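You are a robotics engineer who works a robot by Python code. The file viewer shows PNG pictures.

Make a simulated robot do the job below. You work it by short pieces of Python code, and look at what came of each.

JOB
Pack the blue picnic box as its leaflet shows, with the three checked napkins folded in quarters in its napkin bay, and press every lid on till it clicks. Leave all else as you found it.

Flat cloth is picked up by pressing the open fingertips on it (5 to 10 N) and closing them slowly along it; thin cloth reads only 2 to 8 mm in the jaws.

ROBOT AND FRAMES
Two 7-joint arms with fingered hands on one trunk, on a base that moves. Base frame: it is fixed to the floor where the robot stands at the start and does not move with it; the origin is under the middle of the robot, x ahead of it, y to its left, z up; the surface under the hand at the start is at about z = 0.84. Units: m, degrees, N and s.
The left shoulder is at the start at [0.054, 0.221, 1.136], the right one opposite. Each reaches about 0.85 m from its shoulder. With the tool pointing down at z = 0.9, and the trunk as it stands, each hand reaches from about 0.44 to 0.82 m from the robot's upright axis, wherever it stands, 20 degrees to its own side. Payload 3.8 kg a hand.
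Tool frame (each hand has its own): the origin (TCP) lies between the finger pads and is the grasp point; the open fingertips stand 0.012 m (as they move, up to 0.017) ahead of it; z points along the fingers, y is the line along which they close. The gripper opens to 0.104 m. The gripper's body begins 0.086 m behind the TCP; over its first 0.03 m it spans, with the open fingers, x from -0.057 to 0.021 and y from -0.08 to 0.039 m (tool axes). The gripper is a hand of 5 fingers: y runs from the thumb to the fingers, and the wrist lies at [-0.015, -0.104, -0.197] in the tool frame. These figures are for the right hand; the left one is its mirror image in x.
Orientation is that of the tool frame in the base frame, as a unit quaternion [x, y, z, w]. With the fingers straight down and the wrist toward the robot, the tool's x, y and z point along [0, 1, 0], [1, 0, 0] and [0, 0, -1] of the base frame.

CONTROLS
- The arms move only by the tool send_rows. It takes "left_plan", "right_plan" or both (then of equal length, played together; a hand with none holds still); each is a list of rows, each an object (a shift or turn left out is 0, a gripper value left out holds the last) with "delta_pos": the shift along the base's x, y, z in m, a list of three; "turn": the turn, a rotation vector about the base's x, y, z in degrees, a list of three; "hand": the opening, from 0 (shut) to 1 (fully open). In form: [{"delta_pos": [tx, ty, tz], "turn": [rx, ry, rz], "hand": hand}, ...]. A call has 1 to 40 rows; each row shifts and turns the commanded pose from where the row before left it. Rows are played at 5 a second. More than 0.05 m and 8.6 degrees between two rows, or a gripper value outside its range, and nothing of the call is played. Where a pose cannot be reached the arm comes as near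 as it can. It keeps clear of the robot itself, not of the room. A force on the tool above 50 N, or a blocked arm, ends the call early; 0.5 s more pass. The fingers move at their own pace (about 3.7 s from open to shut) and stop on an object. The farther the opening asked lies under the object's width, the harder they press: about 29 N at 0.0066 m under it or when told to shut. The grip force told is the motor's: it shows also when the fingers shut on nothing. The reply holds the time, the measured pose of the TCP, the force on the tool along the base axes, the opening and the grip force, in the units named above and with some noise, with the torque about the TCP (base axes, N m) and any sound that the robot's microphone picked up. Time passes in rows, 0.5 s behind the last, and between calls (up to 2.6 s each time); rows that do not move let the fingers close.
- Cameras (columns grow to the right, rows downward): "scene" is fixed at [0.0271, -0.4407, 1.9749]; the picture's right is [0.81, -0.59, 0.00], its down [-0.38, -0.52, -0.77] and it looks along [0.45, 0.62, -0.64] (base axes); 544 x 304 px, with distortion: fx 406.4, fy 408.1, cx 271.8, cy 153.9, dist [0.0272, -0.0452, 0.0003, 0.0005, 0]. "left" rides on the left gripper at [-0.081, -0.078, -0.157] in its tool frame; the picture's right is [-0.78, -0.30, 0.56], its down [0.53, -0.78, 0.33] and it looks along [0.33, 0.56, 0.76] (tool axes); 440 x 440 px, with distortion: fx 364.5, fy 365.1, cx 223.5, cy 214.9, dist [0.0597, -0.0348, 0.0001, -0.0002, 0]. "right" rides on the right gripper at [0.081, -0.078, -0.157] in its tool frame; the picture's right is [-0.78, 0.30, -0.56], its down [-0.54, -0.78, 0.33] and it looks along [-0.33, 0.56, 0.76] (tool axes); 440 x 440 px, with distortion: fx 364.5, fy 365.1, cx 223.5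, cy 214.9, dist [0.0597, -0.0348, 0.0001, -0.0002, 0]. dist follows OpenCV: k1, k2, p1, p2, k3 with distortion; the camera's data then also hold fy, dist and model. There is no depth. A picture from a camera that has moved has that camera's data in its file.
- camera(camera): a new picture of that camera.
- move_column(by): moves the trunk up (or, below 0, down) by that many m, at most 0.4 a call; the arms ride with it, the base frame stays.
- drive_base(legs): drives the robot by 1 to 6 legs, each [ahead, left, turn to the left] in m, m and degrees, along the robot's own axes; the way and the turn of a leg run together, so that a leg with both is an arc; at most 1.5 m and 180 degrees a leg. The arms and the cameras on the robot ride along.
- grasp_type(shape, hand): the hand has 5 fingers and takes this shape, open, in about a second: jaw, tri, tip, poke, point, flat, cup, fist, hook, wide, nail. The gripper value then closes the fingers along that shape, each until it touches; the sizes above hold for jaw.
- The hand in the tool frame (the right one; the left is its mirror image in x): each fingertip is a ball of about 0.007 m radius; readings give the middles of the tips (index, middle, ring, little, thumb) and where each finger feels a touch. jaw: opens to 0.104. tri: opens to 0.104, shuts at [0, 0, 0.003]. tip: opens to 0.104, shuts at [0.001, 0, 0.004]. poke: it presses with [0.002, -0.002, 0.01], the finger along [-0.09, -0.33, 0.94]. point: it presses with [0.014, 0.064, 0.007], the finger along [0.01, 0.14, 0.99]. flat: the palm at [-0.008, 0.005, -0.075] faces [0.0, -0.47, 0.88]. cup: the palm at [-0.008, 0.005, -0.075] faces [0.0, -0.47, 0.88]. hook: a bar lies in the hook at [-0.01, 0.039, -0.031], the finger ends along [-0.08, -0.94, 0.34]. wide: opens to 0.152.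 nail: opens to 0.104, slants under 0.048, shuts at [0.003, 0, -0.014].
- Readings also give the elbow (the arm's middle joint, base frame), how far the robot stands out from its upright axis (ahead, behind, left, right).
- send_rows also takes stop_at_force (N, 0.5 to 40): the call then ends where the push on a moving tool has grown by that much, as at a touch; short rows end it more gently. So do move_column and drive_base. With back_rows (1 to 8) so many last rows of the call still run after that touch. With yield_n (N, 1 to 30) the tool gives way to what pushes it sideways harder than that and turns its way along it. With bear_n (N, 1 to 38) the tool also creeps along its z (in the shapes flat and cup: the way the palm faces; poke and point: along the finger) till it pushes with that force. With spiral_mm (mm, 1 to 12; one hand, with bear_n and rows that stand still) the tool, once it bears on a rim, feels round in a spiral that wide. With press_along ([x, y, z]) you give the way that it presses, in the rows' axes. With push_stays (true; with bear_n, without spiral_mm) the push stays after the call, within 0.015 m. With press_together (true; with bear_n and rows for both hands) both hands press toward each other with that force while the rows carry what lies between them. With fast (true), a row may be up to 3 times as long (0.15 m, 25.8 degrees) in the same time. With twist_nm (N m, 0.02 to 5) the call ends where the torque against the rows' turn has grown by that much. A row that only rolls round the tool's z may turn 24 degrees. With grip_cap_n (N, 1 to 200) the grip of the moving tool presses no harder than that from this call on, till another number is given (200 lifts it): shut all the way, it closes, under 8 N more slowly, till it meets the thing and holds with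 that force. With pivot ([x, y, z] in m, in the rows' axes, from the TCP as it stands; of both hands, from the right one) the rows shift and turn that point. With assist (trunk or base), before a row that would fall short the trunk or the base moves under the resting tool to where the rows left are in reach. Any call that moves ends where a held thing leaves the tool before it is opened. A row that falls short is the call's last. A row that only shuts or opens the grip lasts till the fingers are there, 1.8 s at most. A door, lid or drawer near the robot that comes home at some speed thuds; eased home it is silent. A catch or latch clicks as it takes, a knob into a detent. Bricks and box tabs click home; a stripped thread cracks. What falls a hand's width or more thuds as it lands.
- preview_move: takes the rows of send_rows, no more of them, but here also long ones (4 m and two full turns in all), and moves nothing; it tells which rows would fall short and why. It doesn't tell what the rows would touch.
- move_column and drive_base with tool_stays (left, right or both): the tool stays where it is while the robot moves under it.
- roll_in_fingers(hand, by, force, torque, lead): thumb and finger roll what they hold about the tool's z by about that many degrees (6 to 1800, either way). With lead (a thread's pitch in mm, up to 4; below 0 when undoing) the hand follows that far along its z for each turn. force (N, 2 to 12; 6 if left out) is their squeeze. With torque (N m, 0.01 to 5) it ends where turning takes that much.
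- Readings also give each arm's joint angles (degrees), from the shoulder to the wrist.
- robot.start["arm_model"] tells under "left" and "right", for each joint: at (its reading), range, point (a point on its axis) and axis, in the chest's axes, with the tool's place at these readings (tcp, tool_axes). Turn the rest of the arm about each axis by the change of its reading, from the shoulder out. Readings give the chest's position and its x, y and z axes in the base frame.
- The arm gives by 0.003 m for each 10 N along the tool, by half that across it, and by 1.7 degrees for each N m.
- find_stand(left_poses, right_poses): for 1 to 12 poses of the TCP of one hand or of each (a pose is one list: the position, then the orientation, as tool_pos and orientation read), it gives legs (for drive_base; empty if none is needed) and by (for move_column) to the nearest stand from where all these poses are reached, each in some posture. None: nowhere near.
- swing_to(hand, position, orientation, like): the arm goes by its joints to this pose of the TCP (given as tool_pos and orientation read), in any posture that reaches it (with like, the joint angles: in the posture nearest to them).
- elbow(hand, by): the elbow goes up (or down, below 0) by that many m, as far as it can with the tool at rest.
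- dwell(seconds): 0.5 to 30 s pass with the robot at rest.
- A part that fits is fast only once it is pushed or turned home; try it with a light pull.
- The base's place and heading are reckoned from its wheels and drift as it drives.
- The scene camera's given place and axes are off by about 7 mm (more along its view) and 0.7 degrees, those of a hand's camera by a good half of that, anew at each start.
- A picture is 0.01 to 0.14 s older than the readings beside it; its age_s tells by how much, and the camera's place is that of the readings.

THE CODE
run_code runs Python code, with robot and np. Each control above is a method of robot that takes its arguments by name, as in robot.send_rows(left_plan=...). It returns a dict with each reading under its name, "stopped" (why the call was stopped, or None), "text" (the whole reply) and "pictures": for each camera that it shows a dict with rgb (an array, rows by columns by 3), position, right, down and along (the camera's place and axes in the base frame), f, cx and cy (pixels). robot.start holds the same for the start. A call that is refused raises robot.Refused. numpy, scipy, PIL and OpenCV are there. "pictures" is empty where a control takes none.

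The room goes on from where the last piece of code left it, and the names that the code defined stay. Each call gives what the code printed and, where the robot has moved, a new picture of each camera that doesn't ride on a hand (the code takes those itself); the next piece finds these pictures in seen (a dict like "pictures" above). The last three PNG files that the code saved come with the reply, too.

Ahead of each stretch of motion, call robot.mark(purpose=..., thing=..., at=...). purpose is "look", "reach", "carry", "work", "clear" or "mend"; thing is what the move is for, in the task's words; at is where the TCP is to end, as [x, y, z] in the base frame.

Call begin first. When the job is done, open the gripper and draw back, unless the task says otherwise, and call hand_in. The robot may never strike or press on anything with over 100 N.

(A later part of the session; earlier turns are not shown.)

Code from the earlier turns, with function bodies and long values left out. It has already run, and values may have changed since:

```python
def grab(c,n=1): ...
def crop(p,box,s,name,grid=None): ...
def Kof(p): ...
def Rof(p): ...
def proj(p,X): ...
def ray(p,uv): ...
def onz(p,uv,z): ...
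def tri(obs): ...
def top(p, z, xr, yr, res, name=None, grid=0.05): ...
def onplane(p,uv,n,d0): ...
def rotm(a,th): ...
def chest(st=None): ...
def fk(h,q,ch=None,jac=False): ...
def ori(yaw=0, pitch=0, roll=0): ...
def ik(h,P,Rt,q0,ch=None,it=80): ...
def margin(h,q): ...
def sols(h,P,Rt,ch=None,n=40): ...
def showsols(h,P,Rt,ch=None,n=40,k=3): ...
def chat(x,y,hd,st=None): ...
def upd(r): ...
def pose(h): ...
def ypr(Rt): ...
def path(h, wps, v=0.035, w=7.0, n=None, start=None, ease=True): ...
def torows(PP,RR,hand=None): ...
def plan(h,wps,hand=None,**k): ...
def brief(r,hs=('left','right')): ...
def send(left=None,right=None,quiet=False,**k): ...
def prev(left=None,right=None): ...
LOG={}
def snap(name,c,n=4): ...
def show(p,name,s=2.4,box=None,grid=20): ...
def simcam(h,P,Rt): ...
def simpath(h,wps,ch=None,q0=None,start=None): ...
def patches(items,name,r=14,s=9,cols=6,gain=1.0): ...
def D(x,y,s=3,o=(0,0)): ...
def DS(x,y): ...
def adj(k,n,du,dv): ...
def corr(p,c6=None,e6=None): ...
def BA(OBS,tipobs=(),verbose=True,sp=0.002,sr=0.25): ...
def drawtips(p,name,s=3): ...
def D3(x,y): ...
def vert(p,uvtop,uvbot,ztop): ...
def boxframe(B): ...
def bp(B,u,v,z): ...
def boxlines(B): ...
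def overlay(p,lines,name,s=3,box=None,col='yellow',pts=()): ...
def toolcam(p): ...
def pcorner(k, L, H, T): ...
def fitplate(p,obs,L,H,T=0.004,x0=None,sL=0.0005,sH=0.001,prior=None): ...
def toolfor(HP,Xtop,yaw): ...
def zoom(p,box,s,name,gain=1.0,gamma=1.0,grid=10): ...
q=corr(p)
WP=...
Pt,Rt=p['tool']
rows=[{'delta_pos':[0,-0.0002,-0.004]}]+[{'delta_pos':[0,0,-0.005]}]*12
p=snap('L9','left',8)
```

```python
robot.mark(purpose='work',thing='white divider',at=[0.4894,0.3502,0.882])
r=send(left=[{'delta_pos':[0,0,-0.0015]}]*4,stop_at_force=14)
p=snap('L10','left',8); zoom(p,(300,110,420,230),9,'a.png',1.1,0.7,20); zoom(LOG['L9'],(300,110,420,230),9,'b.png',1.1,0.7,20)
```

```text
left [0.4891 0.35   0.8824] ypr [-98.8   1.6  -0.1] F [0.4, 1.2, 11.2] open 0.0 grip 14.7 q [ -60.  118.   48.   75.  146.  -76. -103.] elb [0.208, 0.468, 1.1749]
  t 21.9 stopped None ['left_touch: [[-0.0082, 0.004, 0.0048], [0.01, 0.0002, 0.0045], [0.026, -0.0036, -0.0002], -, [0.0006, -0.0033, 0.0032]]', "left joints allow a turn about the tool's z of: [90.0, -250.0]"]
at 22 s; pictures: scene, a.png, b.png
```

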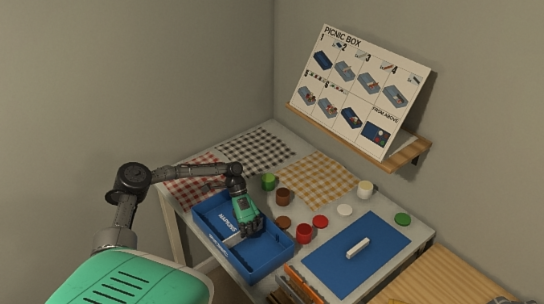

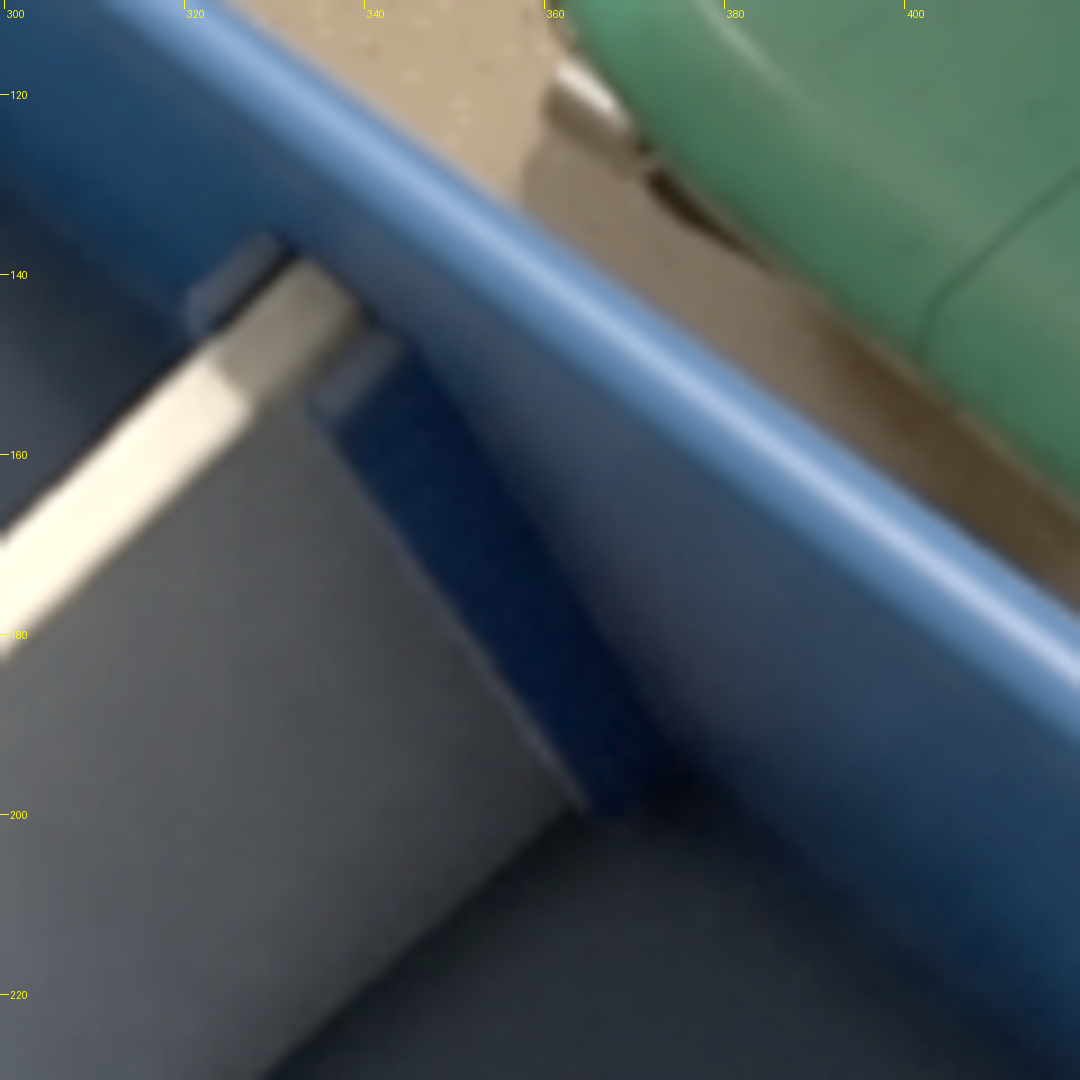

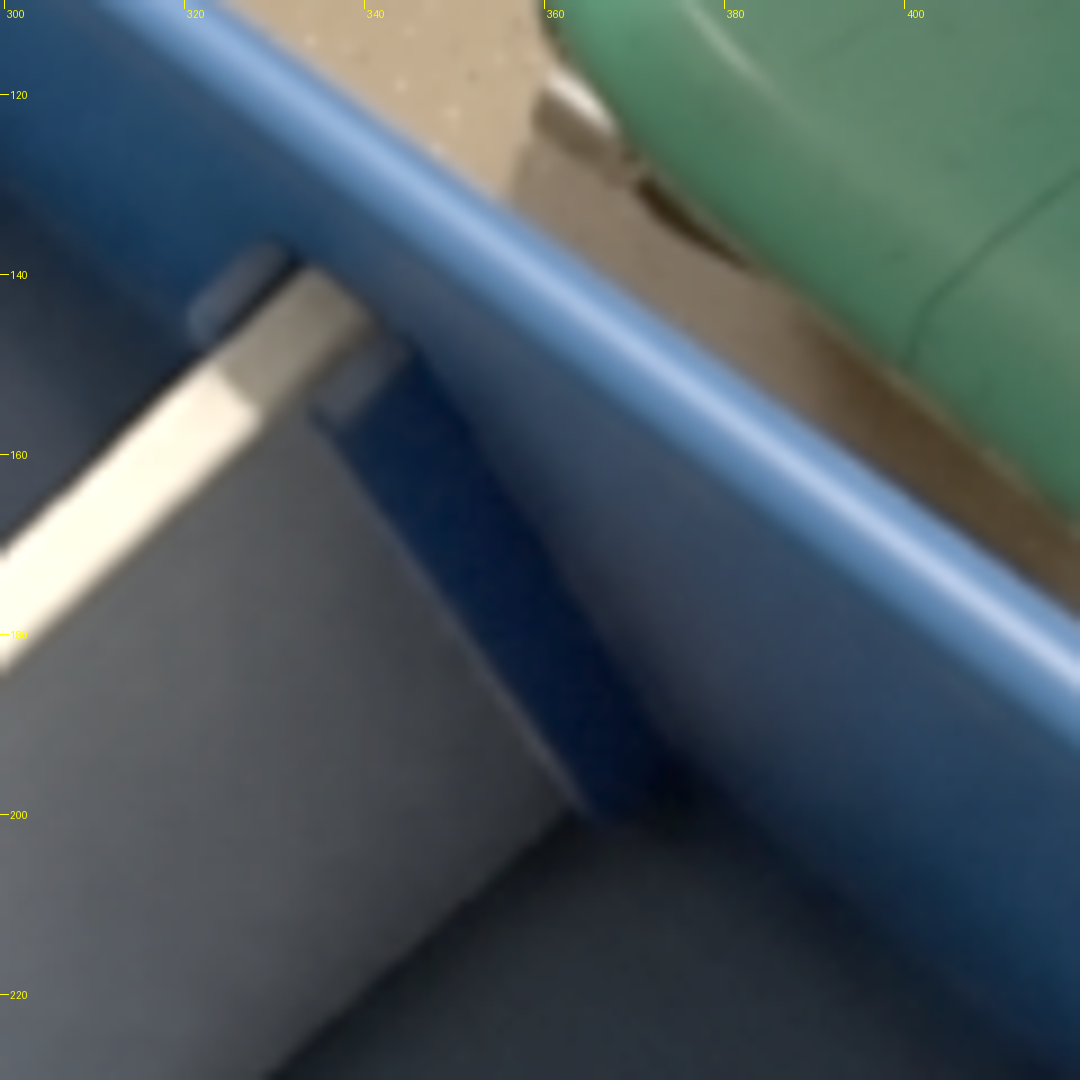

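```python
c6,c7,c9=corr(LOG['L6']),corr(LOG['L7']),corr(LOG['L9'])
print('orTR',tri([(c6,D(911,369)),(c7,D(346,278)),(c9,D(180,159))]))
print('notch',tri([(c6,D(650,603)),(c7,D(401,377)),(c9,D(222,257))]))
print('grTR',tri([(c7,D(423,209)),(c9,D(262,74))]), 'grTL',onz(c7,[D(560,397)],0.887))
A=onz(c6,[D(911,369),D(650,603)],0.888); print(A,np.degrees(np.arctan2(-(A[1]-A[0])[0],(A[1]-A[0])[1])))
print('knee',tri([(c7,D(1137,165)),(c9,D(1102,95))]),'base corner',tri([(c7,D(1105,405)),(c9,D(1081,365))]), onz(c7,[D(1105,405),D(1319,585)],0.1))
```

```text
orTR (array([ 0.5359, -0.007 ,  0.8913]), [0.0022, 0.0009, 0.0014])
notch (array([0.531 , 0.0791, 0.8919]), [0.0027, 0.0012, 0.0015])
grTR (array([0.491 , 0.0018, 0.8918]), [0.0003, 0.0003]) grTL [[0.4835 0.1486 0.887 ]]
[[ 0.5358 -0.0069  0.888 ]
 [ 0.5307  0.0802  0.888 ]] 3.3153628054838244
knee (array([ 0.1379, -0.1795,  0.4147]), [0.0018, 0.0018]) base corner (array([ 0.2177, -0.2342,  0.1161]), [0.0001, 0.0001]) [[ 0.2144 -0.2451  0.1   ]
 [ 0.2131  0.0414  0.1   ]]
at 22 s; pictures: none, as the robot has not moved
```

```python
robot.mark(purpose='clear',thing='white divider',at=[0.489,0.35,0.93])
send(left=[{'delta_pos':[0,0,0.004],'hand':0.28},{},{},{'delta_pos':[0,0,0.01]},{'delta_pos':[0,0,0.025]}],quiet=True); print(pose('left')[0])
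tp=[0.530,0.097,0.883]
robot.mark(purpose='reach',thing='orange divider',at=tp)
rows=plan('left',[([0.495,0.31,0.965],ori(-85)),([0.525,0.13,0.965],ori(-18)),([0.53,0.097,0.925],ori(-8.7))])
if prev(left=rows):
    send(left=rows)
    p=snap('L11','left',6)
    ex=np.array([-np.sin(np.radians(3.3)),np.cos(np.radians(3.3)),0]); c=np.array([0.531,0.080,0.888])
    overlay(corr(p),[(c-ex*0.087,c+ex*0.087)],'a.png',pts=[c])
```

```text
[0.4894 0.3501 0.9168]
every row is in reach
left [0.5305 0.0975 0.9249] ypr [-8.8 -0.1  0.2] F [0.0, 0.3, -0.2] open 0.0265 grip 0.1 q [-42. 147.  43. 114.  70. -43.  80.] elb [0.2651, 0.3651, 1.281]
  t 27.0 stopped None ["left joints allow a turn about the tool's z of: [30.0, -30.0]"]
at 27 s; pictures: scene, a.png
```

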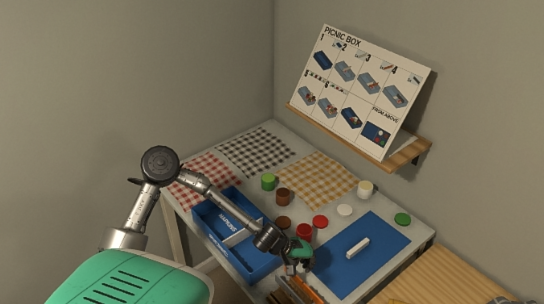

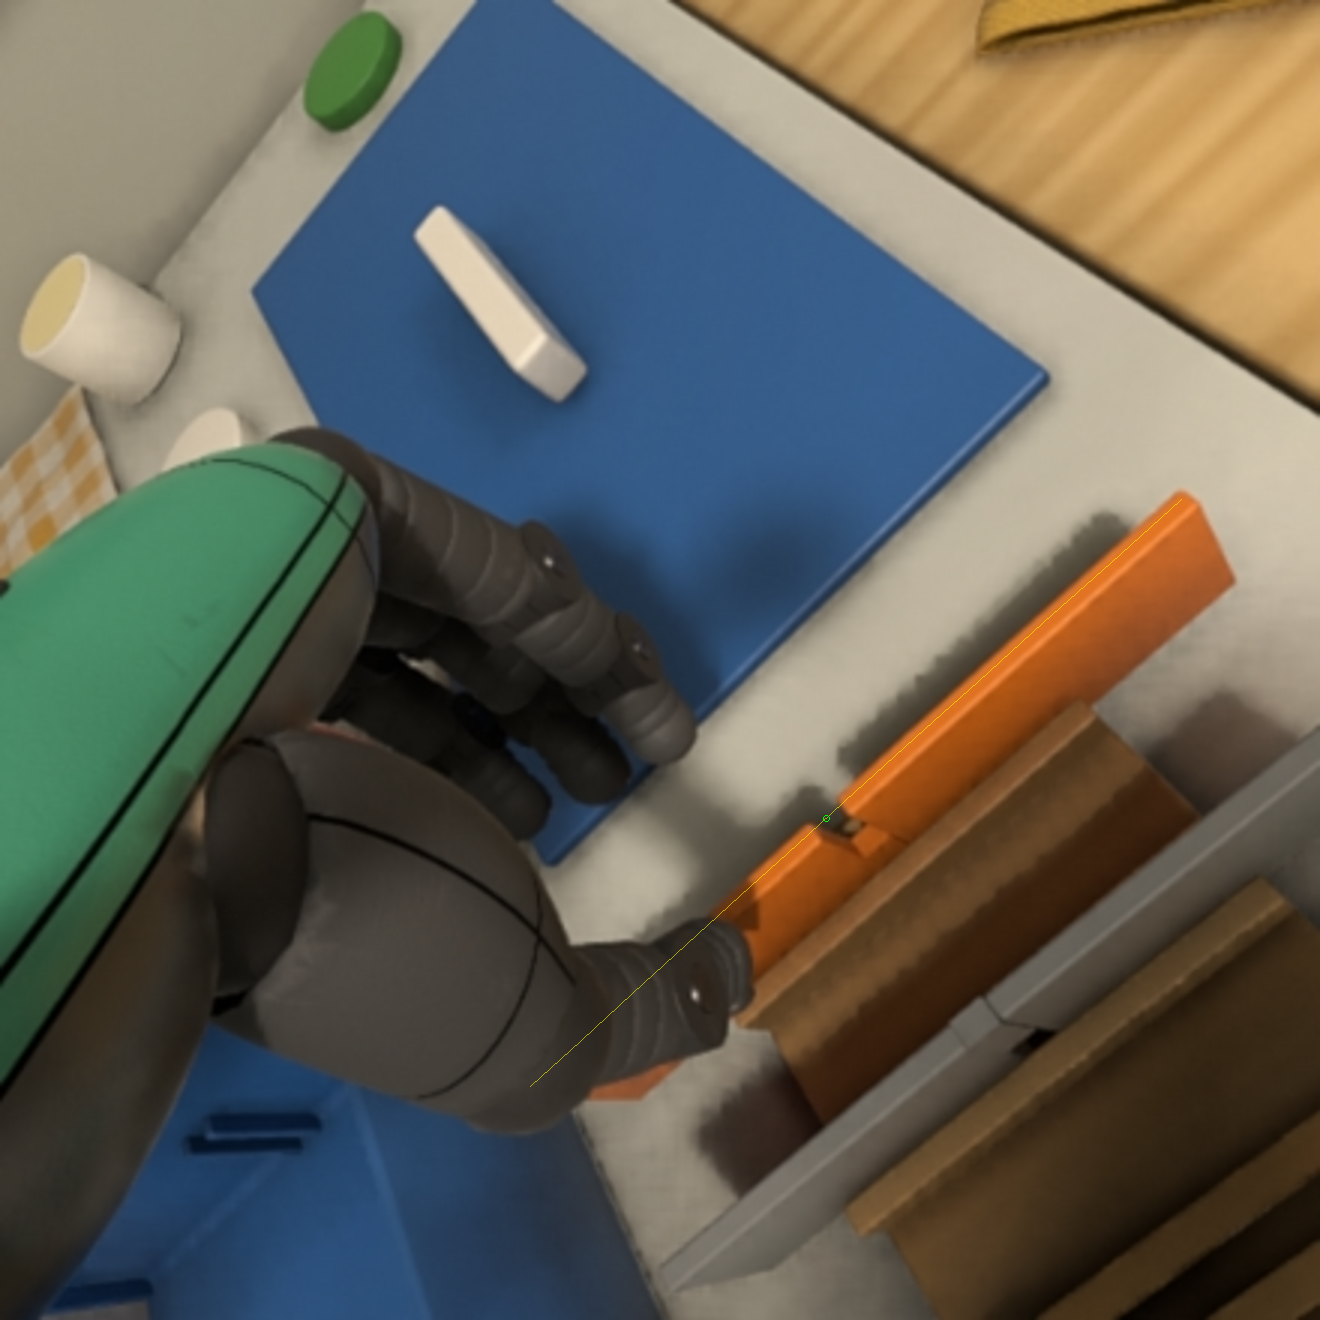

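```python
tp=[0.5302,0.0975,0.882]
robot.mark(purpose='reach',thing='orange divider',at=tp)
send(left=plan('left',[(tp,ori(-8.7))],v=0.02)+[{'hand':0.0}],grip_cap_n=15)
snap('L12','left',4)
robot.mark(purpose='carry',thing='orange divider',at=[0.53,0.0975,0.94])
send(left=plan('left',[([0.5302,0.0975,0.94],ori(-8.7))],v=0.02))
p=snap('L13','left',8); show(p,'b.png',3); show(LOG['L12'],'a.png',2)
```

```text
left [0.5298 0.0978 0.881 ] ypr [-8.8 -0.2  0.1] F [-0.2, -0.1, 0.1] open 0.001 grip 15.0 q [-52. 144.  48. 114.  60. -46.  83.] elb [0.2811, 0.3762, 1.238]
  t 30.0 stopped None ['left_touch: [[-0.0058, 0.0043, 0.0036], [0.0096, 0.0016, 0.0027], [0.026, -0.0025, 0.0001], -, [0.0014, -0.0019, 0.0031]]', "left joints allow a turn about the tool's z of: [30.0, -30.0]"]
left [0.5299 0.0973 0.9402] ypr [-8.8  0.  -0.5] F [0.0, 0.0, -0.5] open 0.0009 grip 15.1 q [-45. 142.  50. 115.  71. -48.  76.] elb [0.2619, 0.3843, 1.263]
  t 31.4 stopped None ['left_touch: [[-0.0058, 0.0041, 0.0037], [0.01, -0.0004, 0.0028], [0.0258, -0.0027, -0.0003], -, [0.0015, -0.003, 0.003]]', "left joints allow a turn about the tool's z of: [100.0, -40.0]"]
at 31 s; pictures: scene, b.png, a.png
```

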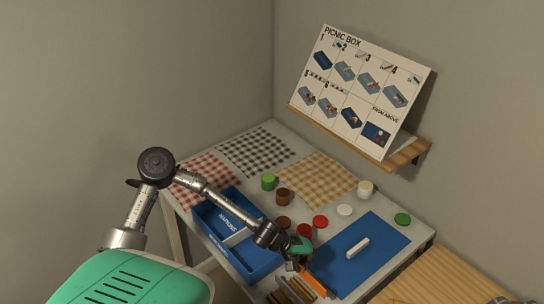

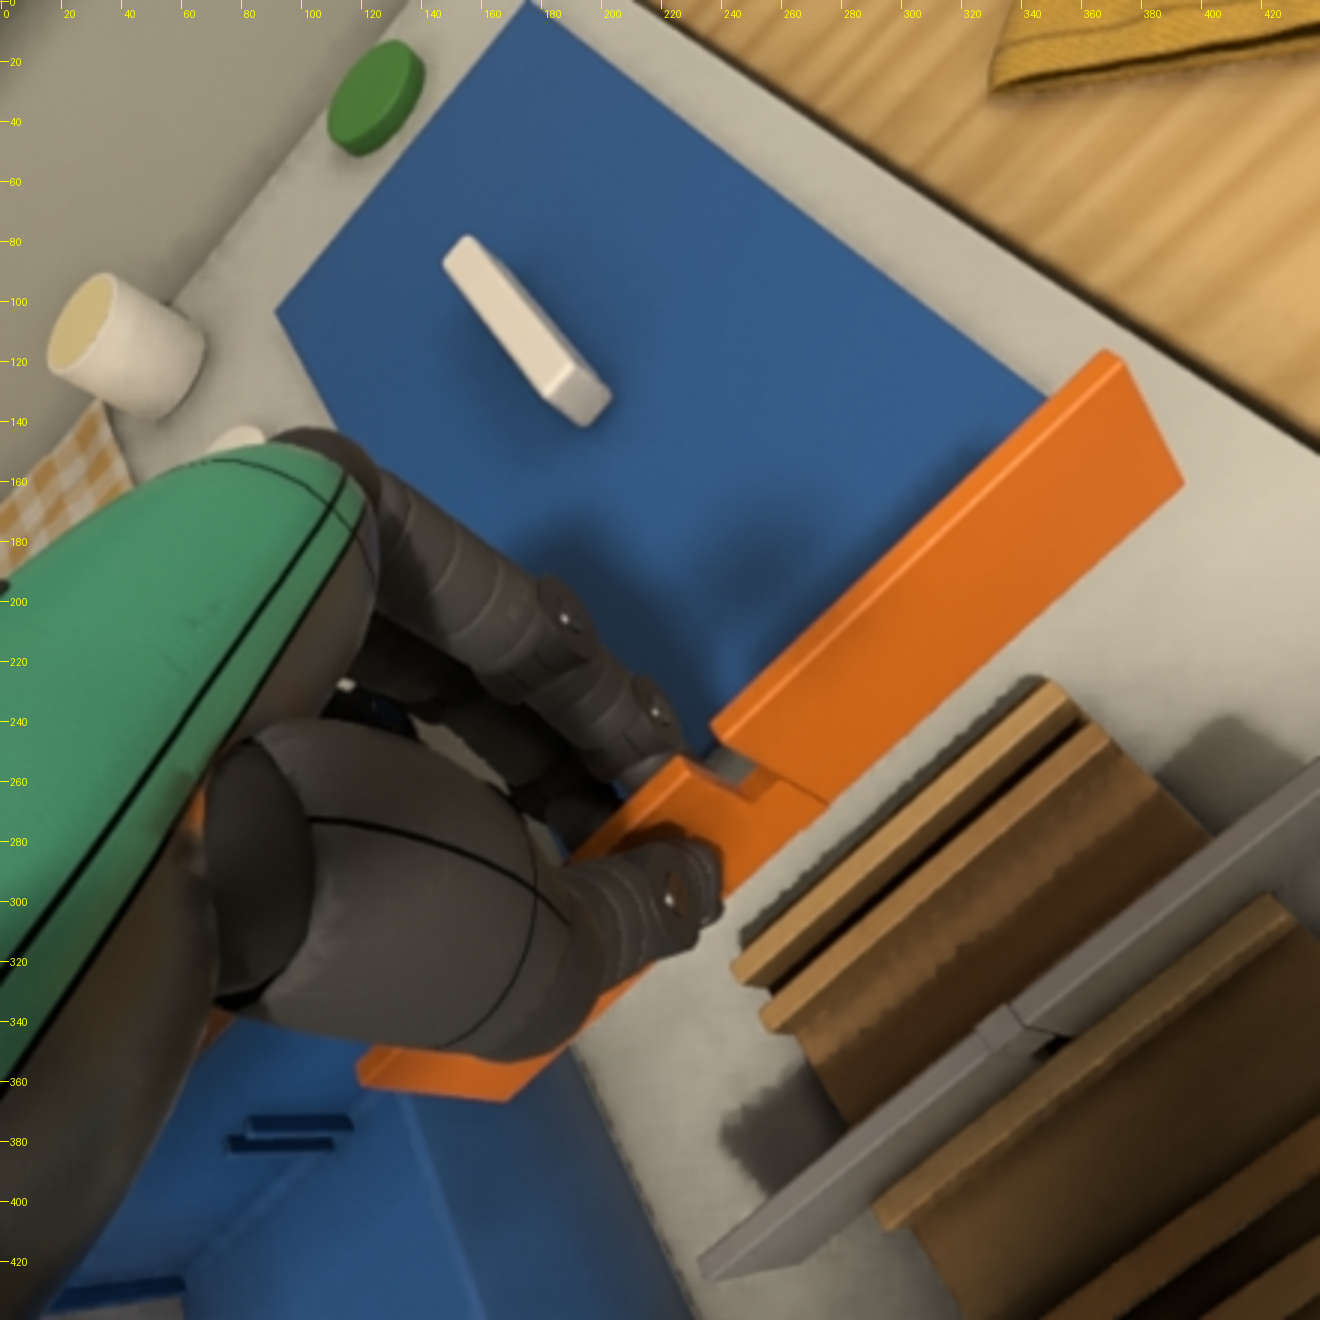

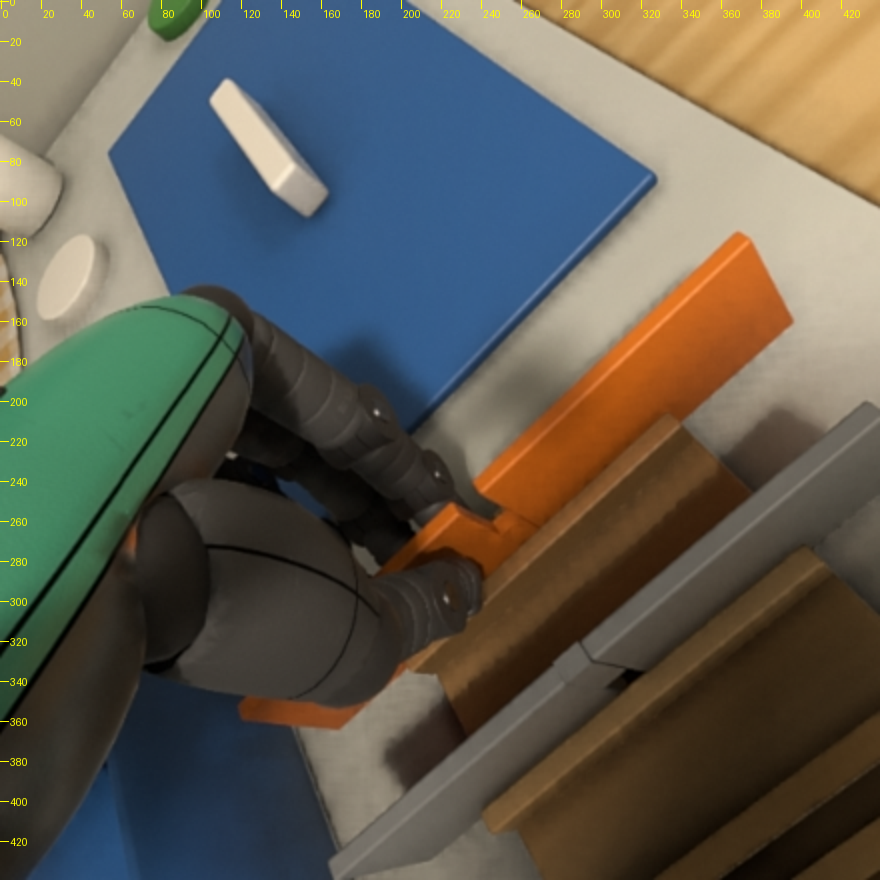

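```python
ob=dict(TRf=D(1105,347),TRn=D(1125,361),BRn=D(1186,483),TLf=D(354,1067),TLn=D(360,1086),BLn=D(508,1102))
patches([(k,p,uv) for k,uv in ob.items()],'c.png')
OP=fitplate(p,ob,0.175,0.038,sH=0.003)
c10=corr(LOG['L10']); zoom(LOG['L10'],(235,70,305,140),12,'b.png',1.3,0.6)
print(onz(c9,[D(760,260),D(783,275)],0.884),onz(c9,[D(852,380)],0.847), onz(corr(LOG['L13']),[D(250,1122),D(228,1143)],0.884))
T1=toolfor(OP,[0.4946,0.2705,0.920+OP[2][1]],-86.3); print(T1[0],ypr(T1[1]))
wps=[([0.525,0.13,0.975],ori(-22)),([0.515,0.24,0.975],ori(-80)),T1]
rows=plan('left',wps)
if prev(left=rows):
    robot.mark(purpose='carry',thing='orange divider',at=T1[0].tolist())
    send(left=rows)
    p=snap('L14','left',12)
    zoom(p,(0,0,440,440),3,'a.png',1.2,0.7,20)
```

```text
pos [-0.0182  0.0051 -0.0094] rot [  3.32   0.3  -12.58] dims [0.175  0.0382 0.0041] res [ 0.1  0.2 -0.3 -0.8  0.2  0.7  0.5 -0.2  0.1  0.7 -0.6 -0.5 -0.   0.1  0.2] sd [0.35 0.39 0.56] [0.51 0.39 0.27]
[[0.4103 0.2598 0.884 ]
 [0.4091 0.2682 0.884 ]] [[0.4115 0.2675 0.847 ]] [[0.5775 0.269  0.884 ]
 [0.5769 0.2785 0.884 ]]
[0.5133 0.2721 0.9485] [-98.8844   3.3262   0.0617]
every row is in reach
left [0.5134 0.2721 0.9482] ypr [-98.6   3.5   0.3] F [-0.1, 0.4, -0.1] open 0.0012 grip 14.8 q [-60. 122.  60.  79. 145. -77. -90.] elb [0.2259, 0.454, 1.1849]
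  t 34.8 stopped None ['left_touch: [[-0.0057, 0.0034, 0.0035], [0.0098, -0.0003, 0.0031], [0.0262, -0.003, 0.0008], -, [0.0009, -0.0033, 0.0032]]', "left joints allow a turn about the tool's z of: [100.0, -230.0]"]
at 35 s; pictures: scene, c.png, b.png, a.png
```

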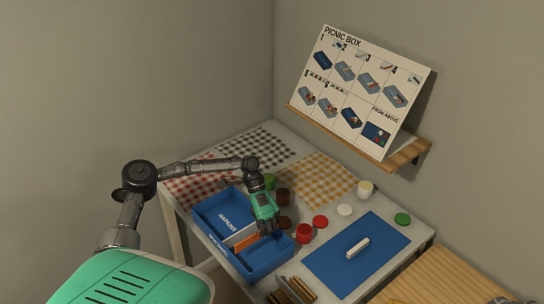

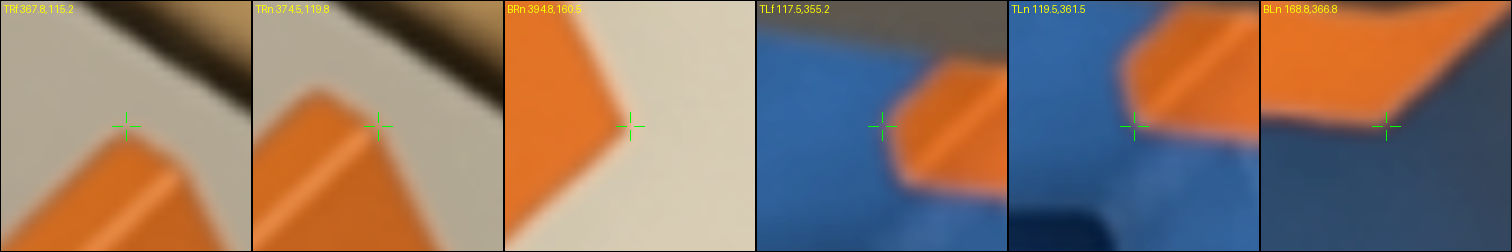

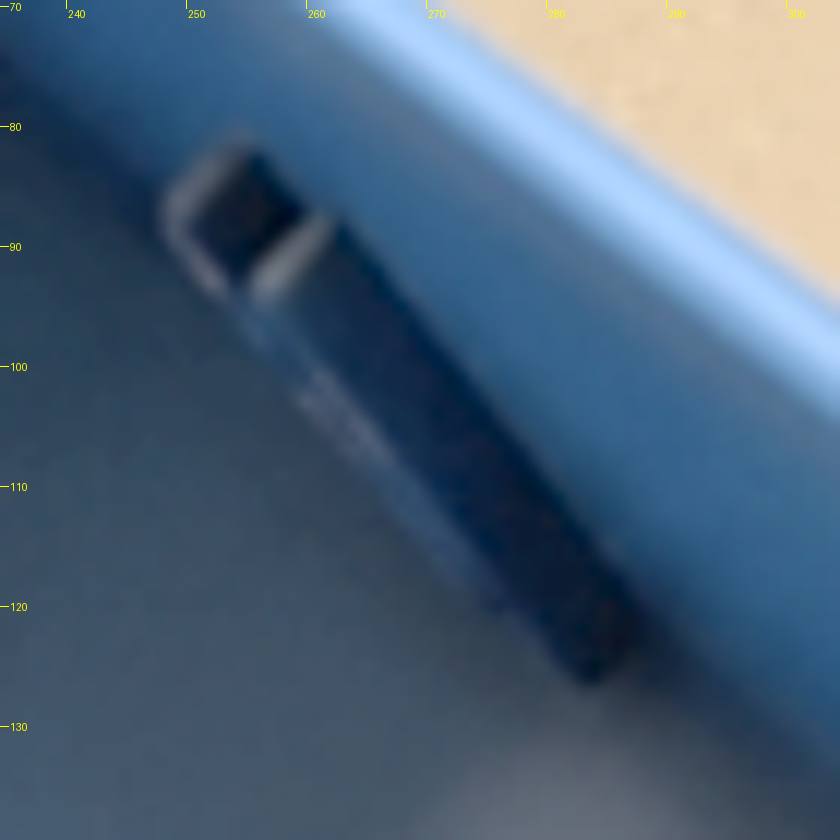

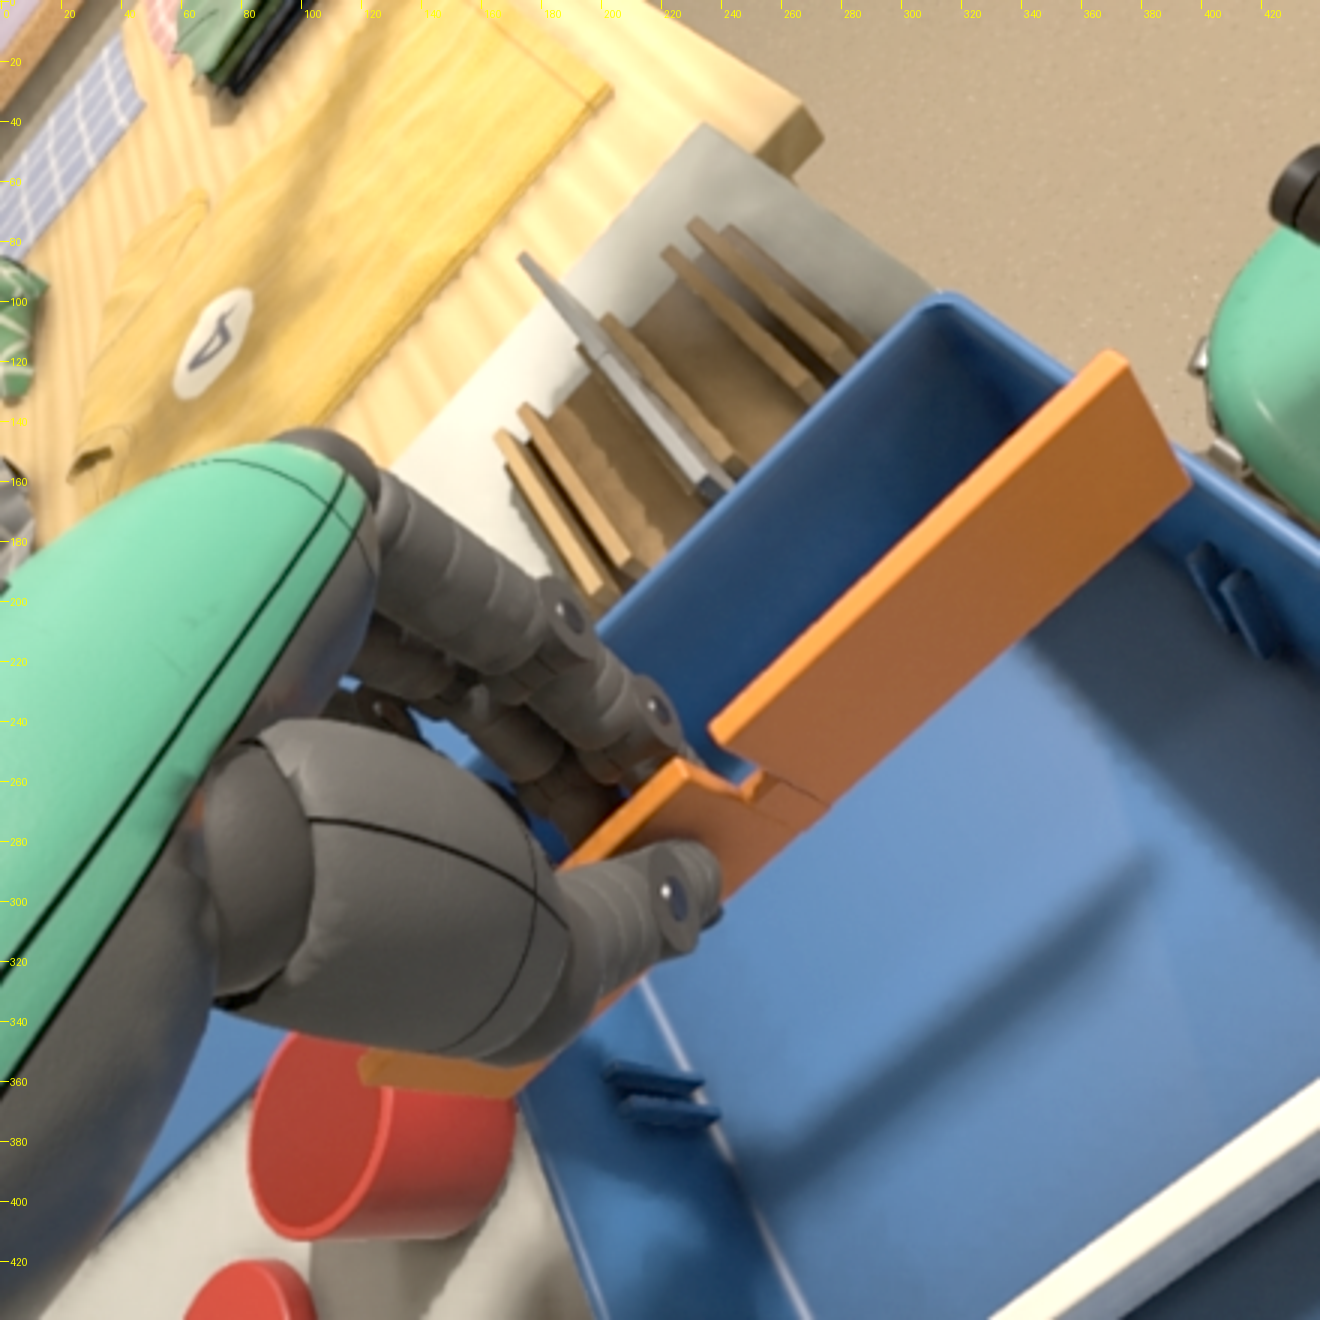

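```python
p=snap('L14','left',20)
zoom(p,(355,105,440,230),9,'a.png',1.3,0.6); zoom(p,(110,335,255,390),9,'b.png',1.3,0.6)
```

```text
at 35 s; pictures: a.png, b.png
```

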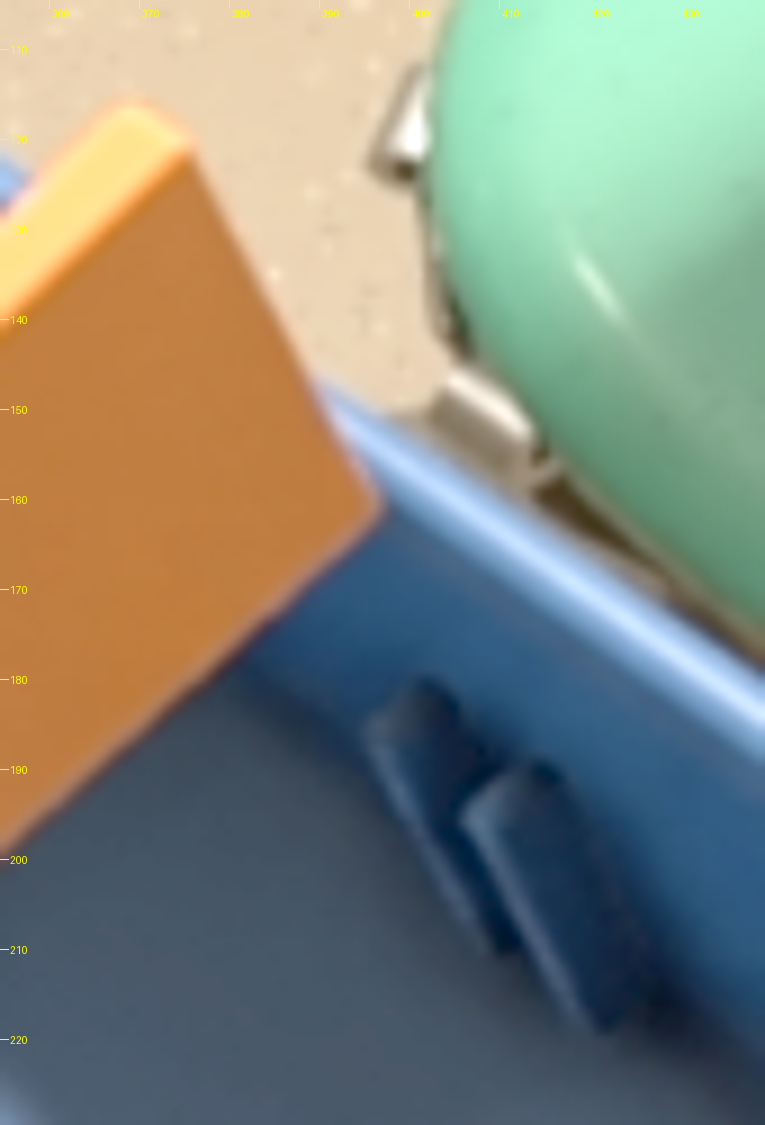

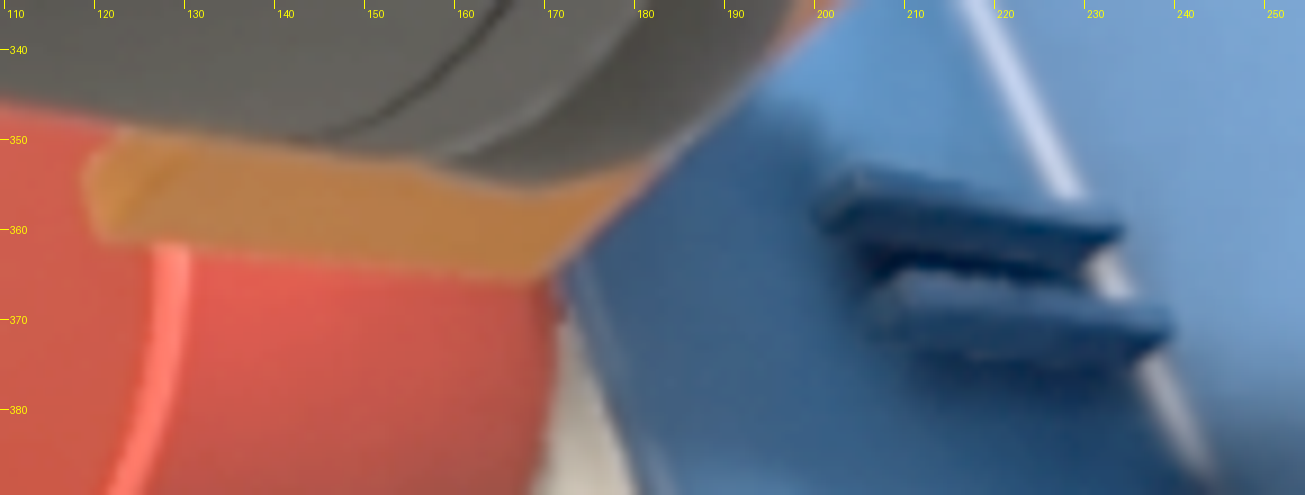

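```python
q=corr(p)
OP=fitplate(p,dict(TRf=(369.3,115.2),TRn=(376,120.2),BRn=(397.3,161),TLf=(118.2,354.2),TLn=(120.2,361),BLn=(168.6,366)),0.175,0.038)
Pt,Rt=p['tool']
for k in('BRn','BRf','BLn','BLf','TRn','TLn'): print(k,Pt+Rt@(OP[0]+OP[1]@pcorner(k,*OP[2])))
for z in (0.883,0.886):
    print('near',onz(q,[(402,180.3),(395.5,185.5),(413.5,189.3),(406.5,194.5)],z)); print('far',onz(q,[(200.7,358),(205,354),(205.7,370),(210.3,365.3)],z))
print('floor near',onz(q,[(409,210.3),(420,219)],0.847),'far',onz(q,[(234.5,359),(240,370),(232.5,365.3)],0.847))
print('rim near',onz(q,[(420,173.5),(397,158.5)],0.911),'rim far',onz(q,[(174,364),(184,389)],0.911))
```

```text
pos [-0.0175  0.0038 -0.0096] rot [  3.7   -0.35 -12.02] dims [0.175  0.0377 0.0043] res [ 0.1  0.6 -0.  -0.6 -0.1 -0.   0.2 -0.2 -0.3  0.3  0.2 -0.1  0.  -0.3  0.5] sd [0.34 0.4  0.57] [0.51 0.39 0.27]
BRn [0.4078 0.2686 0.9209]
BRf [0.4081 0.2644 0.9209]
BLn [0.5825 0.279  0.9196]
BLf [0.5828 0.2748 0.9196]
TRn [0.4081 0.2685 0.9586]
TLn [0.5828 0.2789 0.9572]
near [[0.4069 0.2583 0.883 ]
 [0.4115 0.2584 0.883 ]
 [0.4065 0.2675 0.883 ]
 [0.4111 0.2674 0.883 ]]
far [[0.5829 0.2701 0.883 ]
 [0.5785 0.2697 0.883 ]
 [0.5824 0.2792 0.883 ]
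 [0.5777 0.2785 0.883 ]]
near [[0.4074 0.26   0.886 ]
 [0.412  0.26   0.886 ]
 [0.407  0.2689 0.886 ]
 [0.4116 0.2689 0.886 ]]
far [[0.581  0.2715 0.886 ]
 [0.5766 0.2712 0.886 ]
 [0.5804 0.2805 0.886 ]
 [0.5758 0.2799 0.886 ]]
floor near [[0.4122 0.2597 0.847 ]
 [0.4115 0.2689 0.847 ]] far [[0.578  0.2703 0.847 ]
 [0.5774 0.2795 0.847 ]
 [0.5817 0.2732 0.847 ]]
rim near [[0.4035 0.2766 0.911 ]
 [0.405  0.2614 0.911 ]] rim far [[0.5849 0.2757 0.911 ]
 [0.5831 0.2927 0.911 ]]
at 35 s; pictures: none, as the robot has not moved
```

```python
robot.mark(purpose='carry',thing='orange divider',at=[0.5125,0.27,0.918])
rows=[{'delta_pos':[-0.0008,-0.002,-0.005],'turn':[0,0,0.2]}]+[{'delta_pos':[0,0,-0.005]}]*5
send(left=rows,stop_at_force=3)
p=snap('L15','left',12)
zoom(p,(355,105,440,230),9,'a.png',1.3,0.6); zoom(p,(110,335,255,390),9,'b.png',1.3,0.6)
```

```text
left [0.5131 0.2698 0.9182] ypr [-98.4   3.5   0.3] F [-0.9, 0.1, 0.1] open 0.001 grip 14.5 q [-60. 124.  54.  79. 148. -73. -94.] elb [0.231, 0.4501, 1.186]
  t 36.4 stopped None ['left_touch: [[-0.0059, 0.0035, 0.0037], [0.0092, 0.0002, 0.0035], [0.0271, -0.0043, 0.0001], -, [0.0009, -0.0033, 0.003]]', "left joints allow a turn about the tool's z of: [70.0, -70.0]"]
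at 36 s; pictures: scene, a.png, b.png
```

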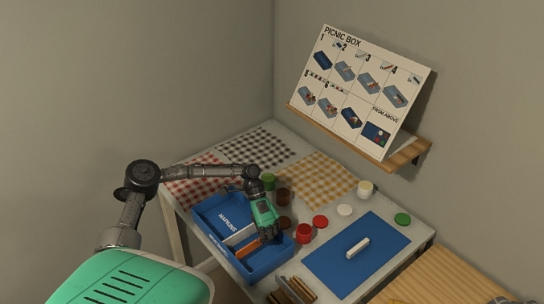

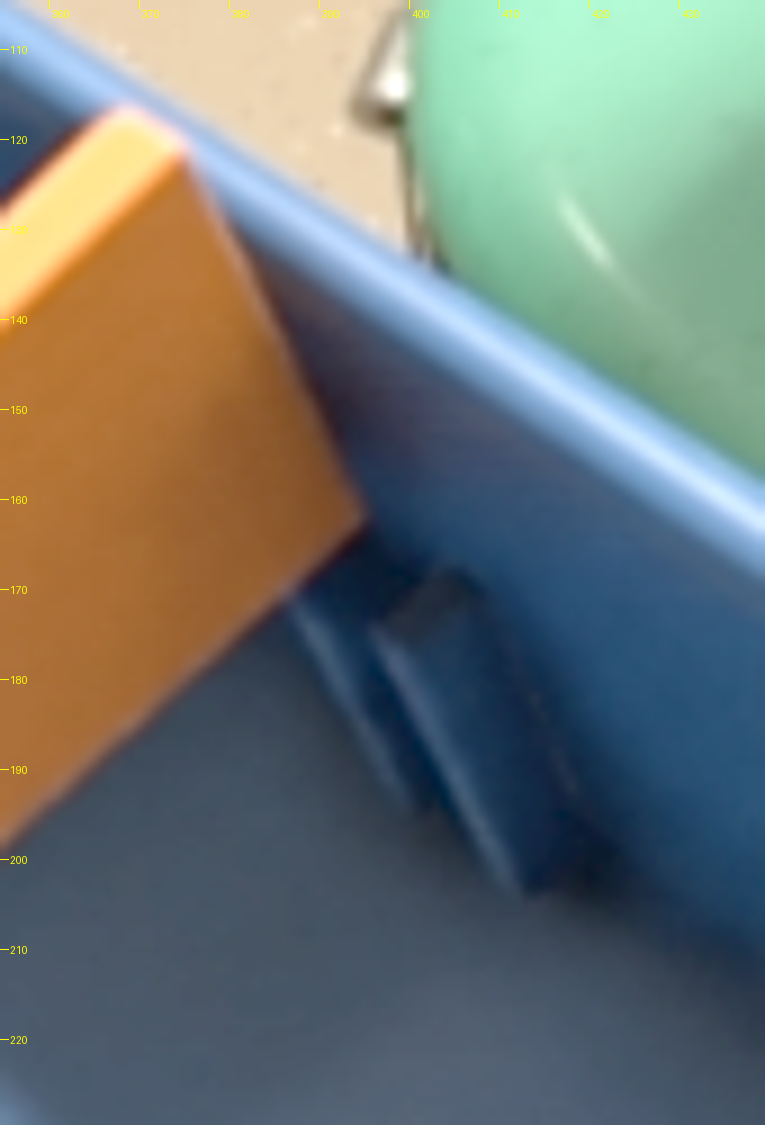

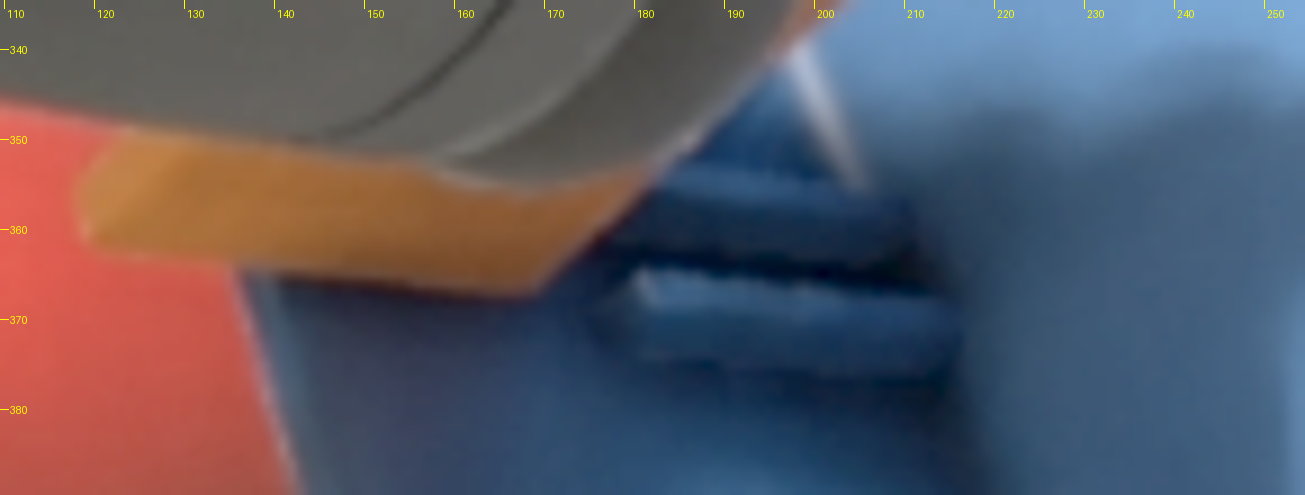

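```python
robot.mark(purpose='carry',thing='orange divider',at=[0.513,0.27,0.874])
rows=[{'delta_pos':[0,0.0001,-0.002],'turn':[0,0,-0.4]}]+[{'delta_pos':[0,0,-0.0045]}]*11
send(left=rows,stop_at_force=6)
p=snap('L16','left',8); zoom(p,(0,0,440,440),3,'a.png',1.1,0.7,20)
```

```text
left [0.5132 0.2701 0.8761] ypr [-98.8   3.4   0.3] F [-0.2, 0.2, 1.3] open 0.0009 grip 15.0 q [-65. 125.  54.  78. 148. -70. -98.] elb [0.2389, 0.4459, 1.171]
  t 39.4 stopped stopped in row 12 (left hand): the force on the tool changed by as much as was asked; the commanded pose now lies on the row's line, as far along as the tool got ['left_touch: [[-0.0068, 0.0027, 0.0042], [0.0101, -0.0001, 0.0038], [0.0275, -0.0035, -0.0014], -, [0.0014, -0.0039, 0.0027]]', "left joints allow a turn about the tool's z of: [50.0, -70.0]", "stopped in row 12 (left hand): the force on the tool changed by as much as was asked; the commanded pose now lies on the row's line, as far along as the tool got"]
at 39 s; pictures: scene, a.png
```

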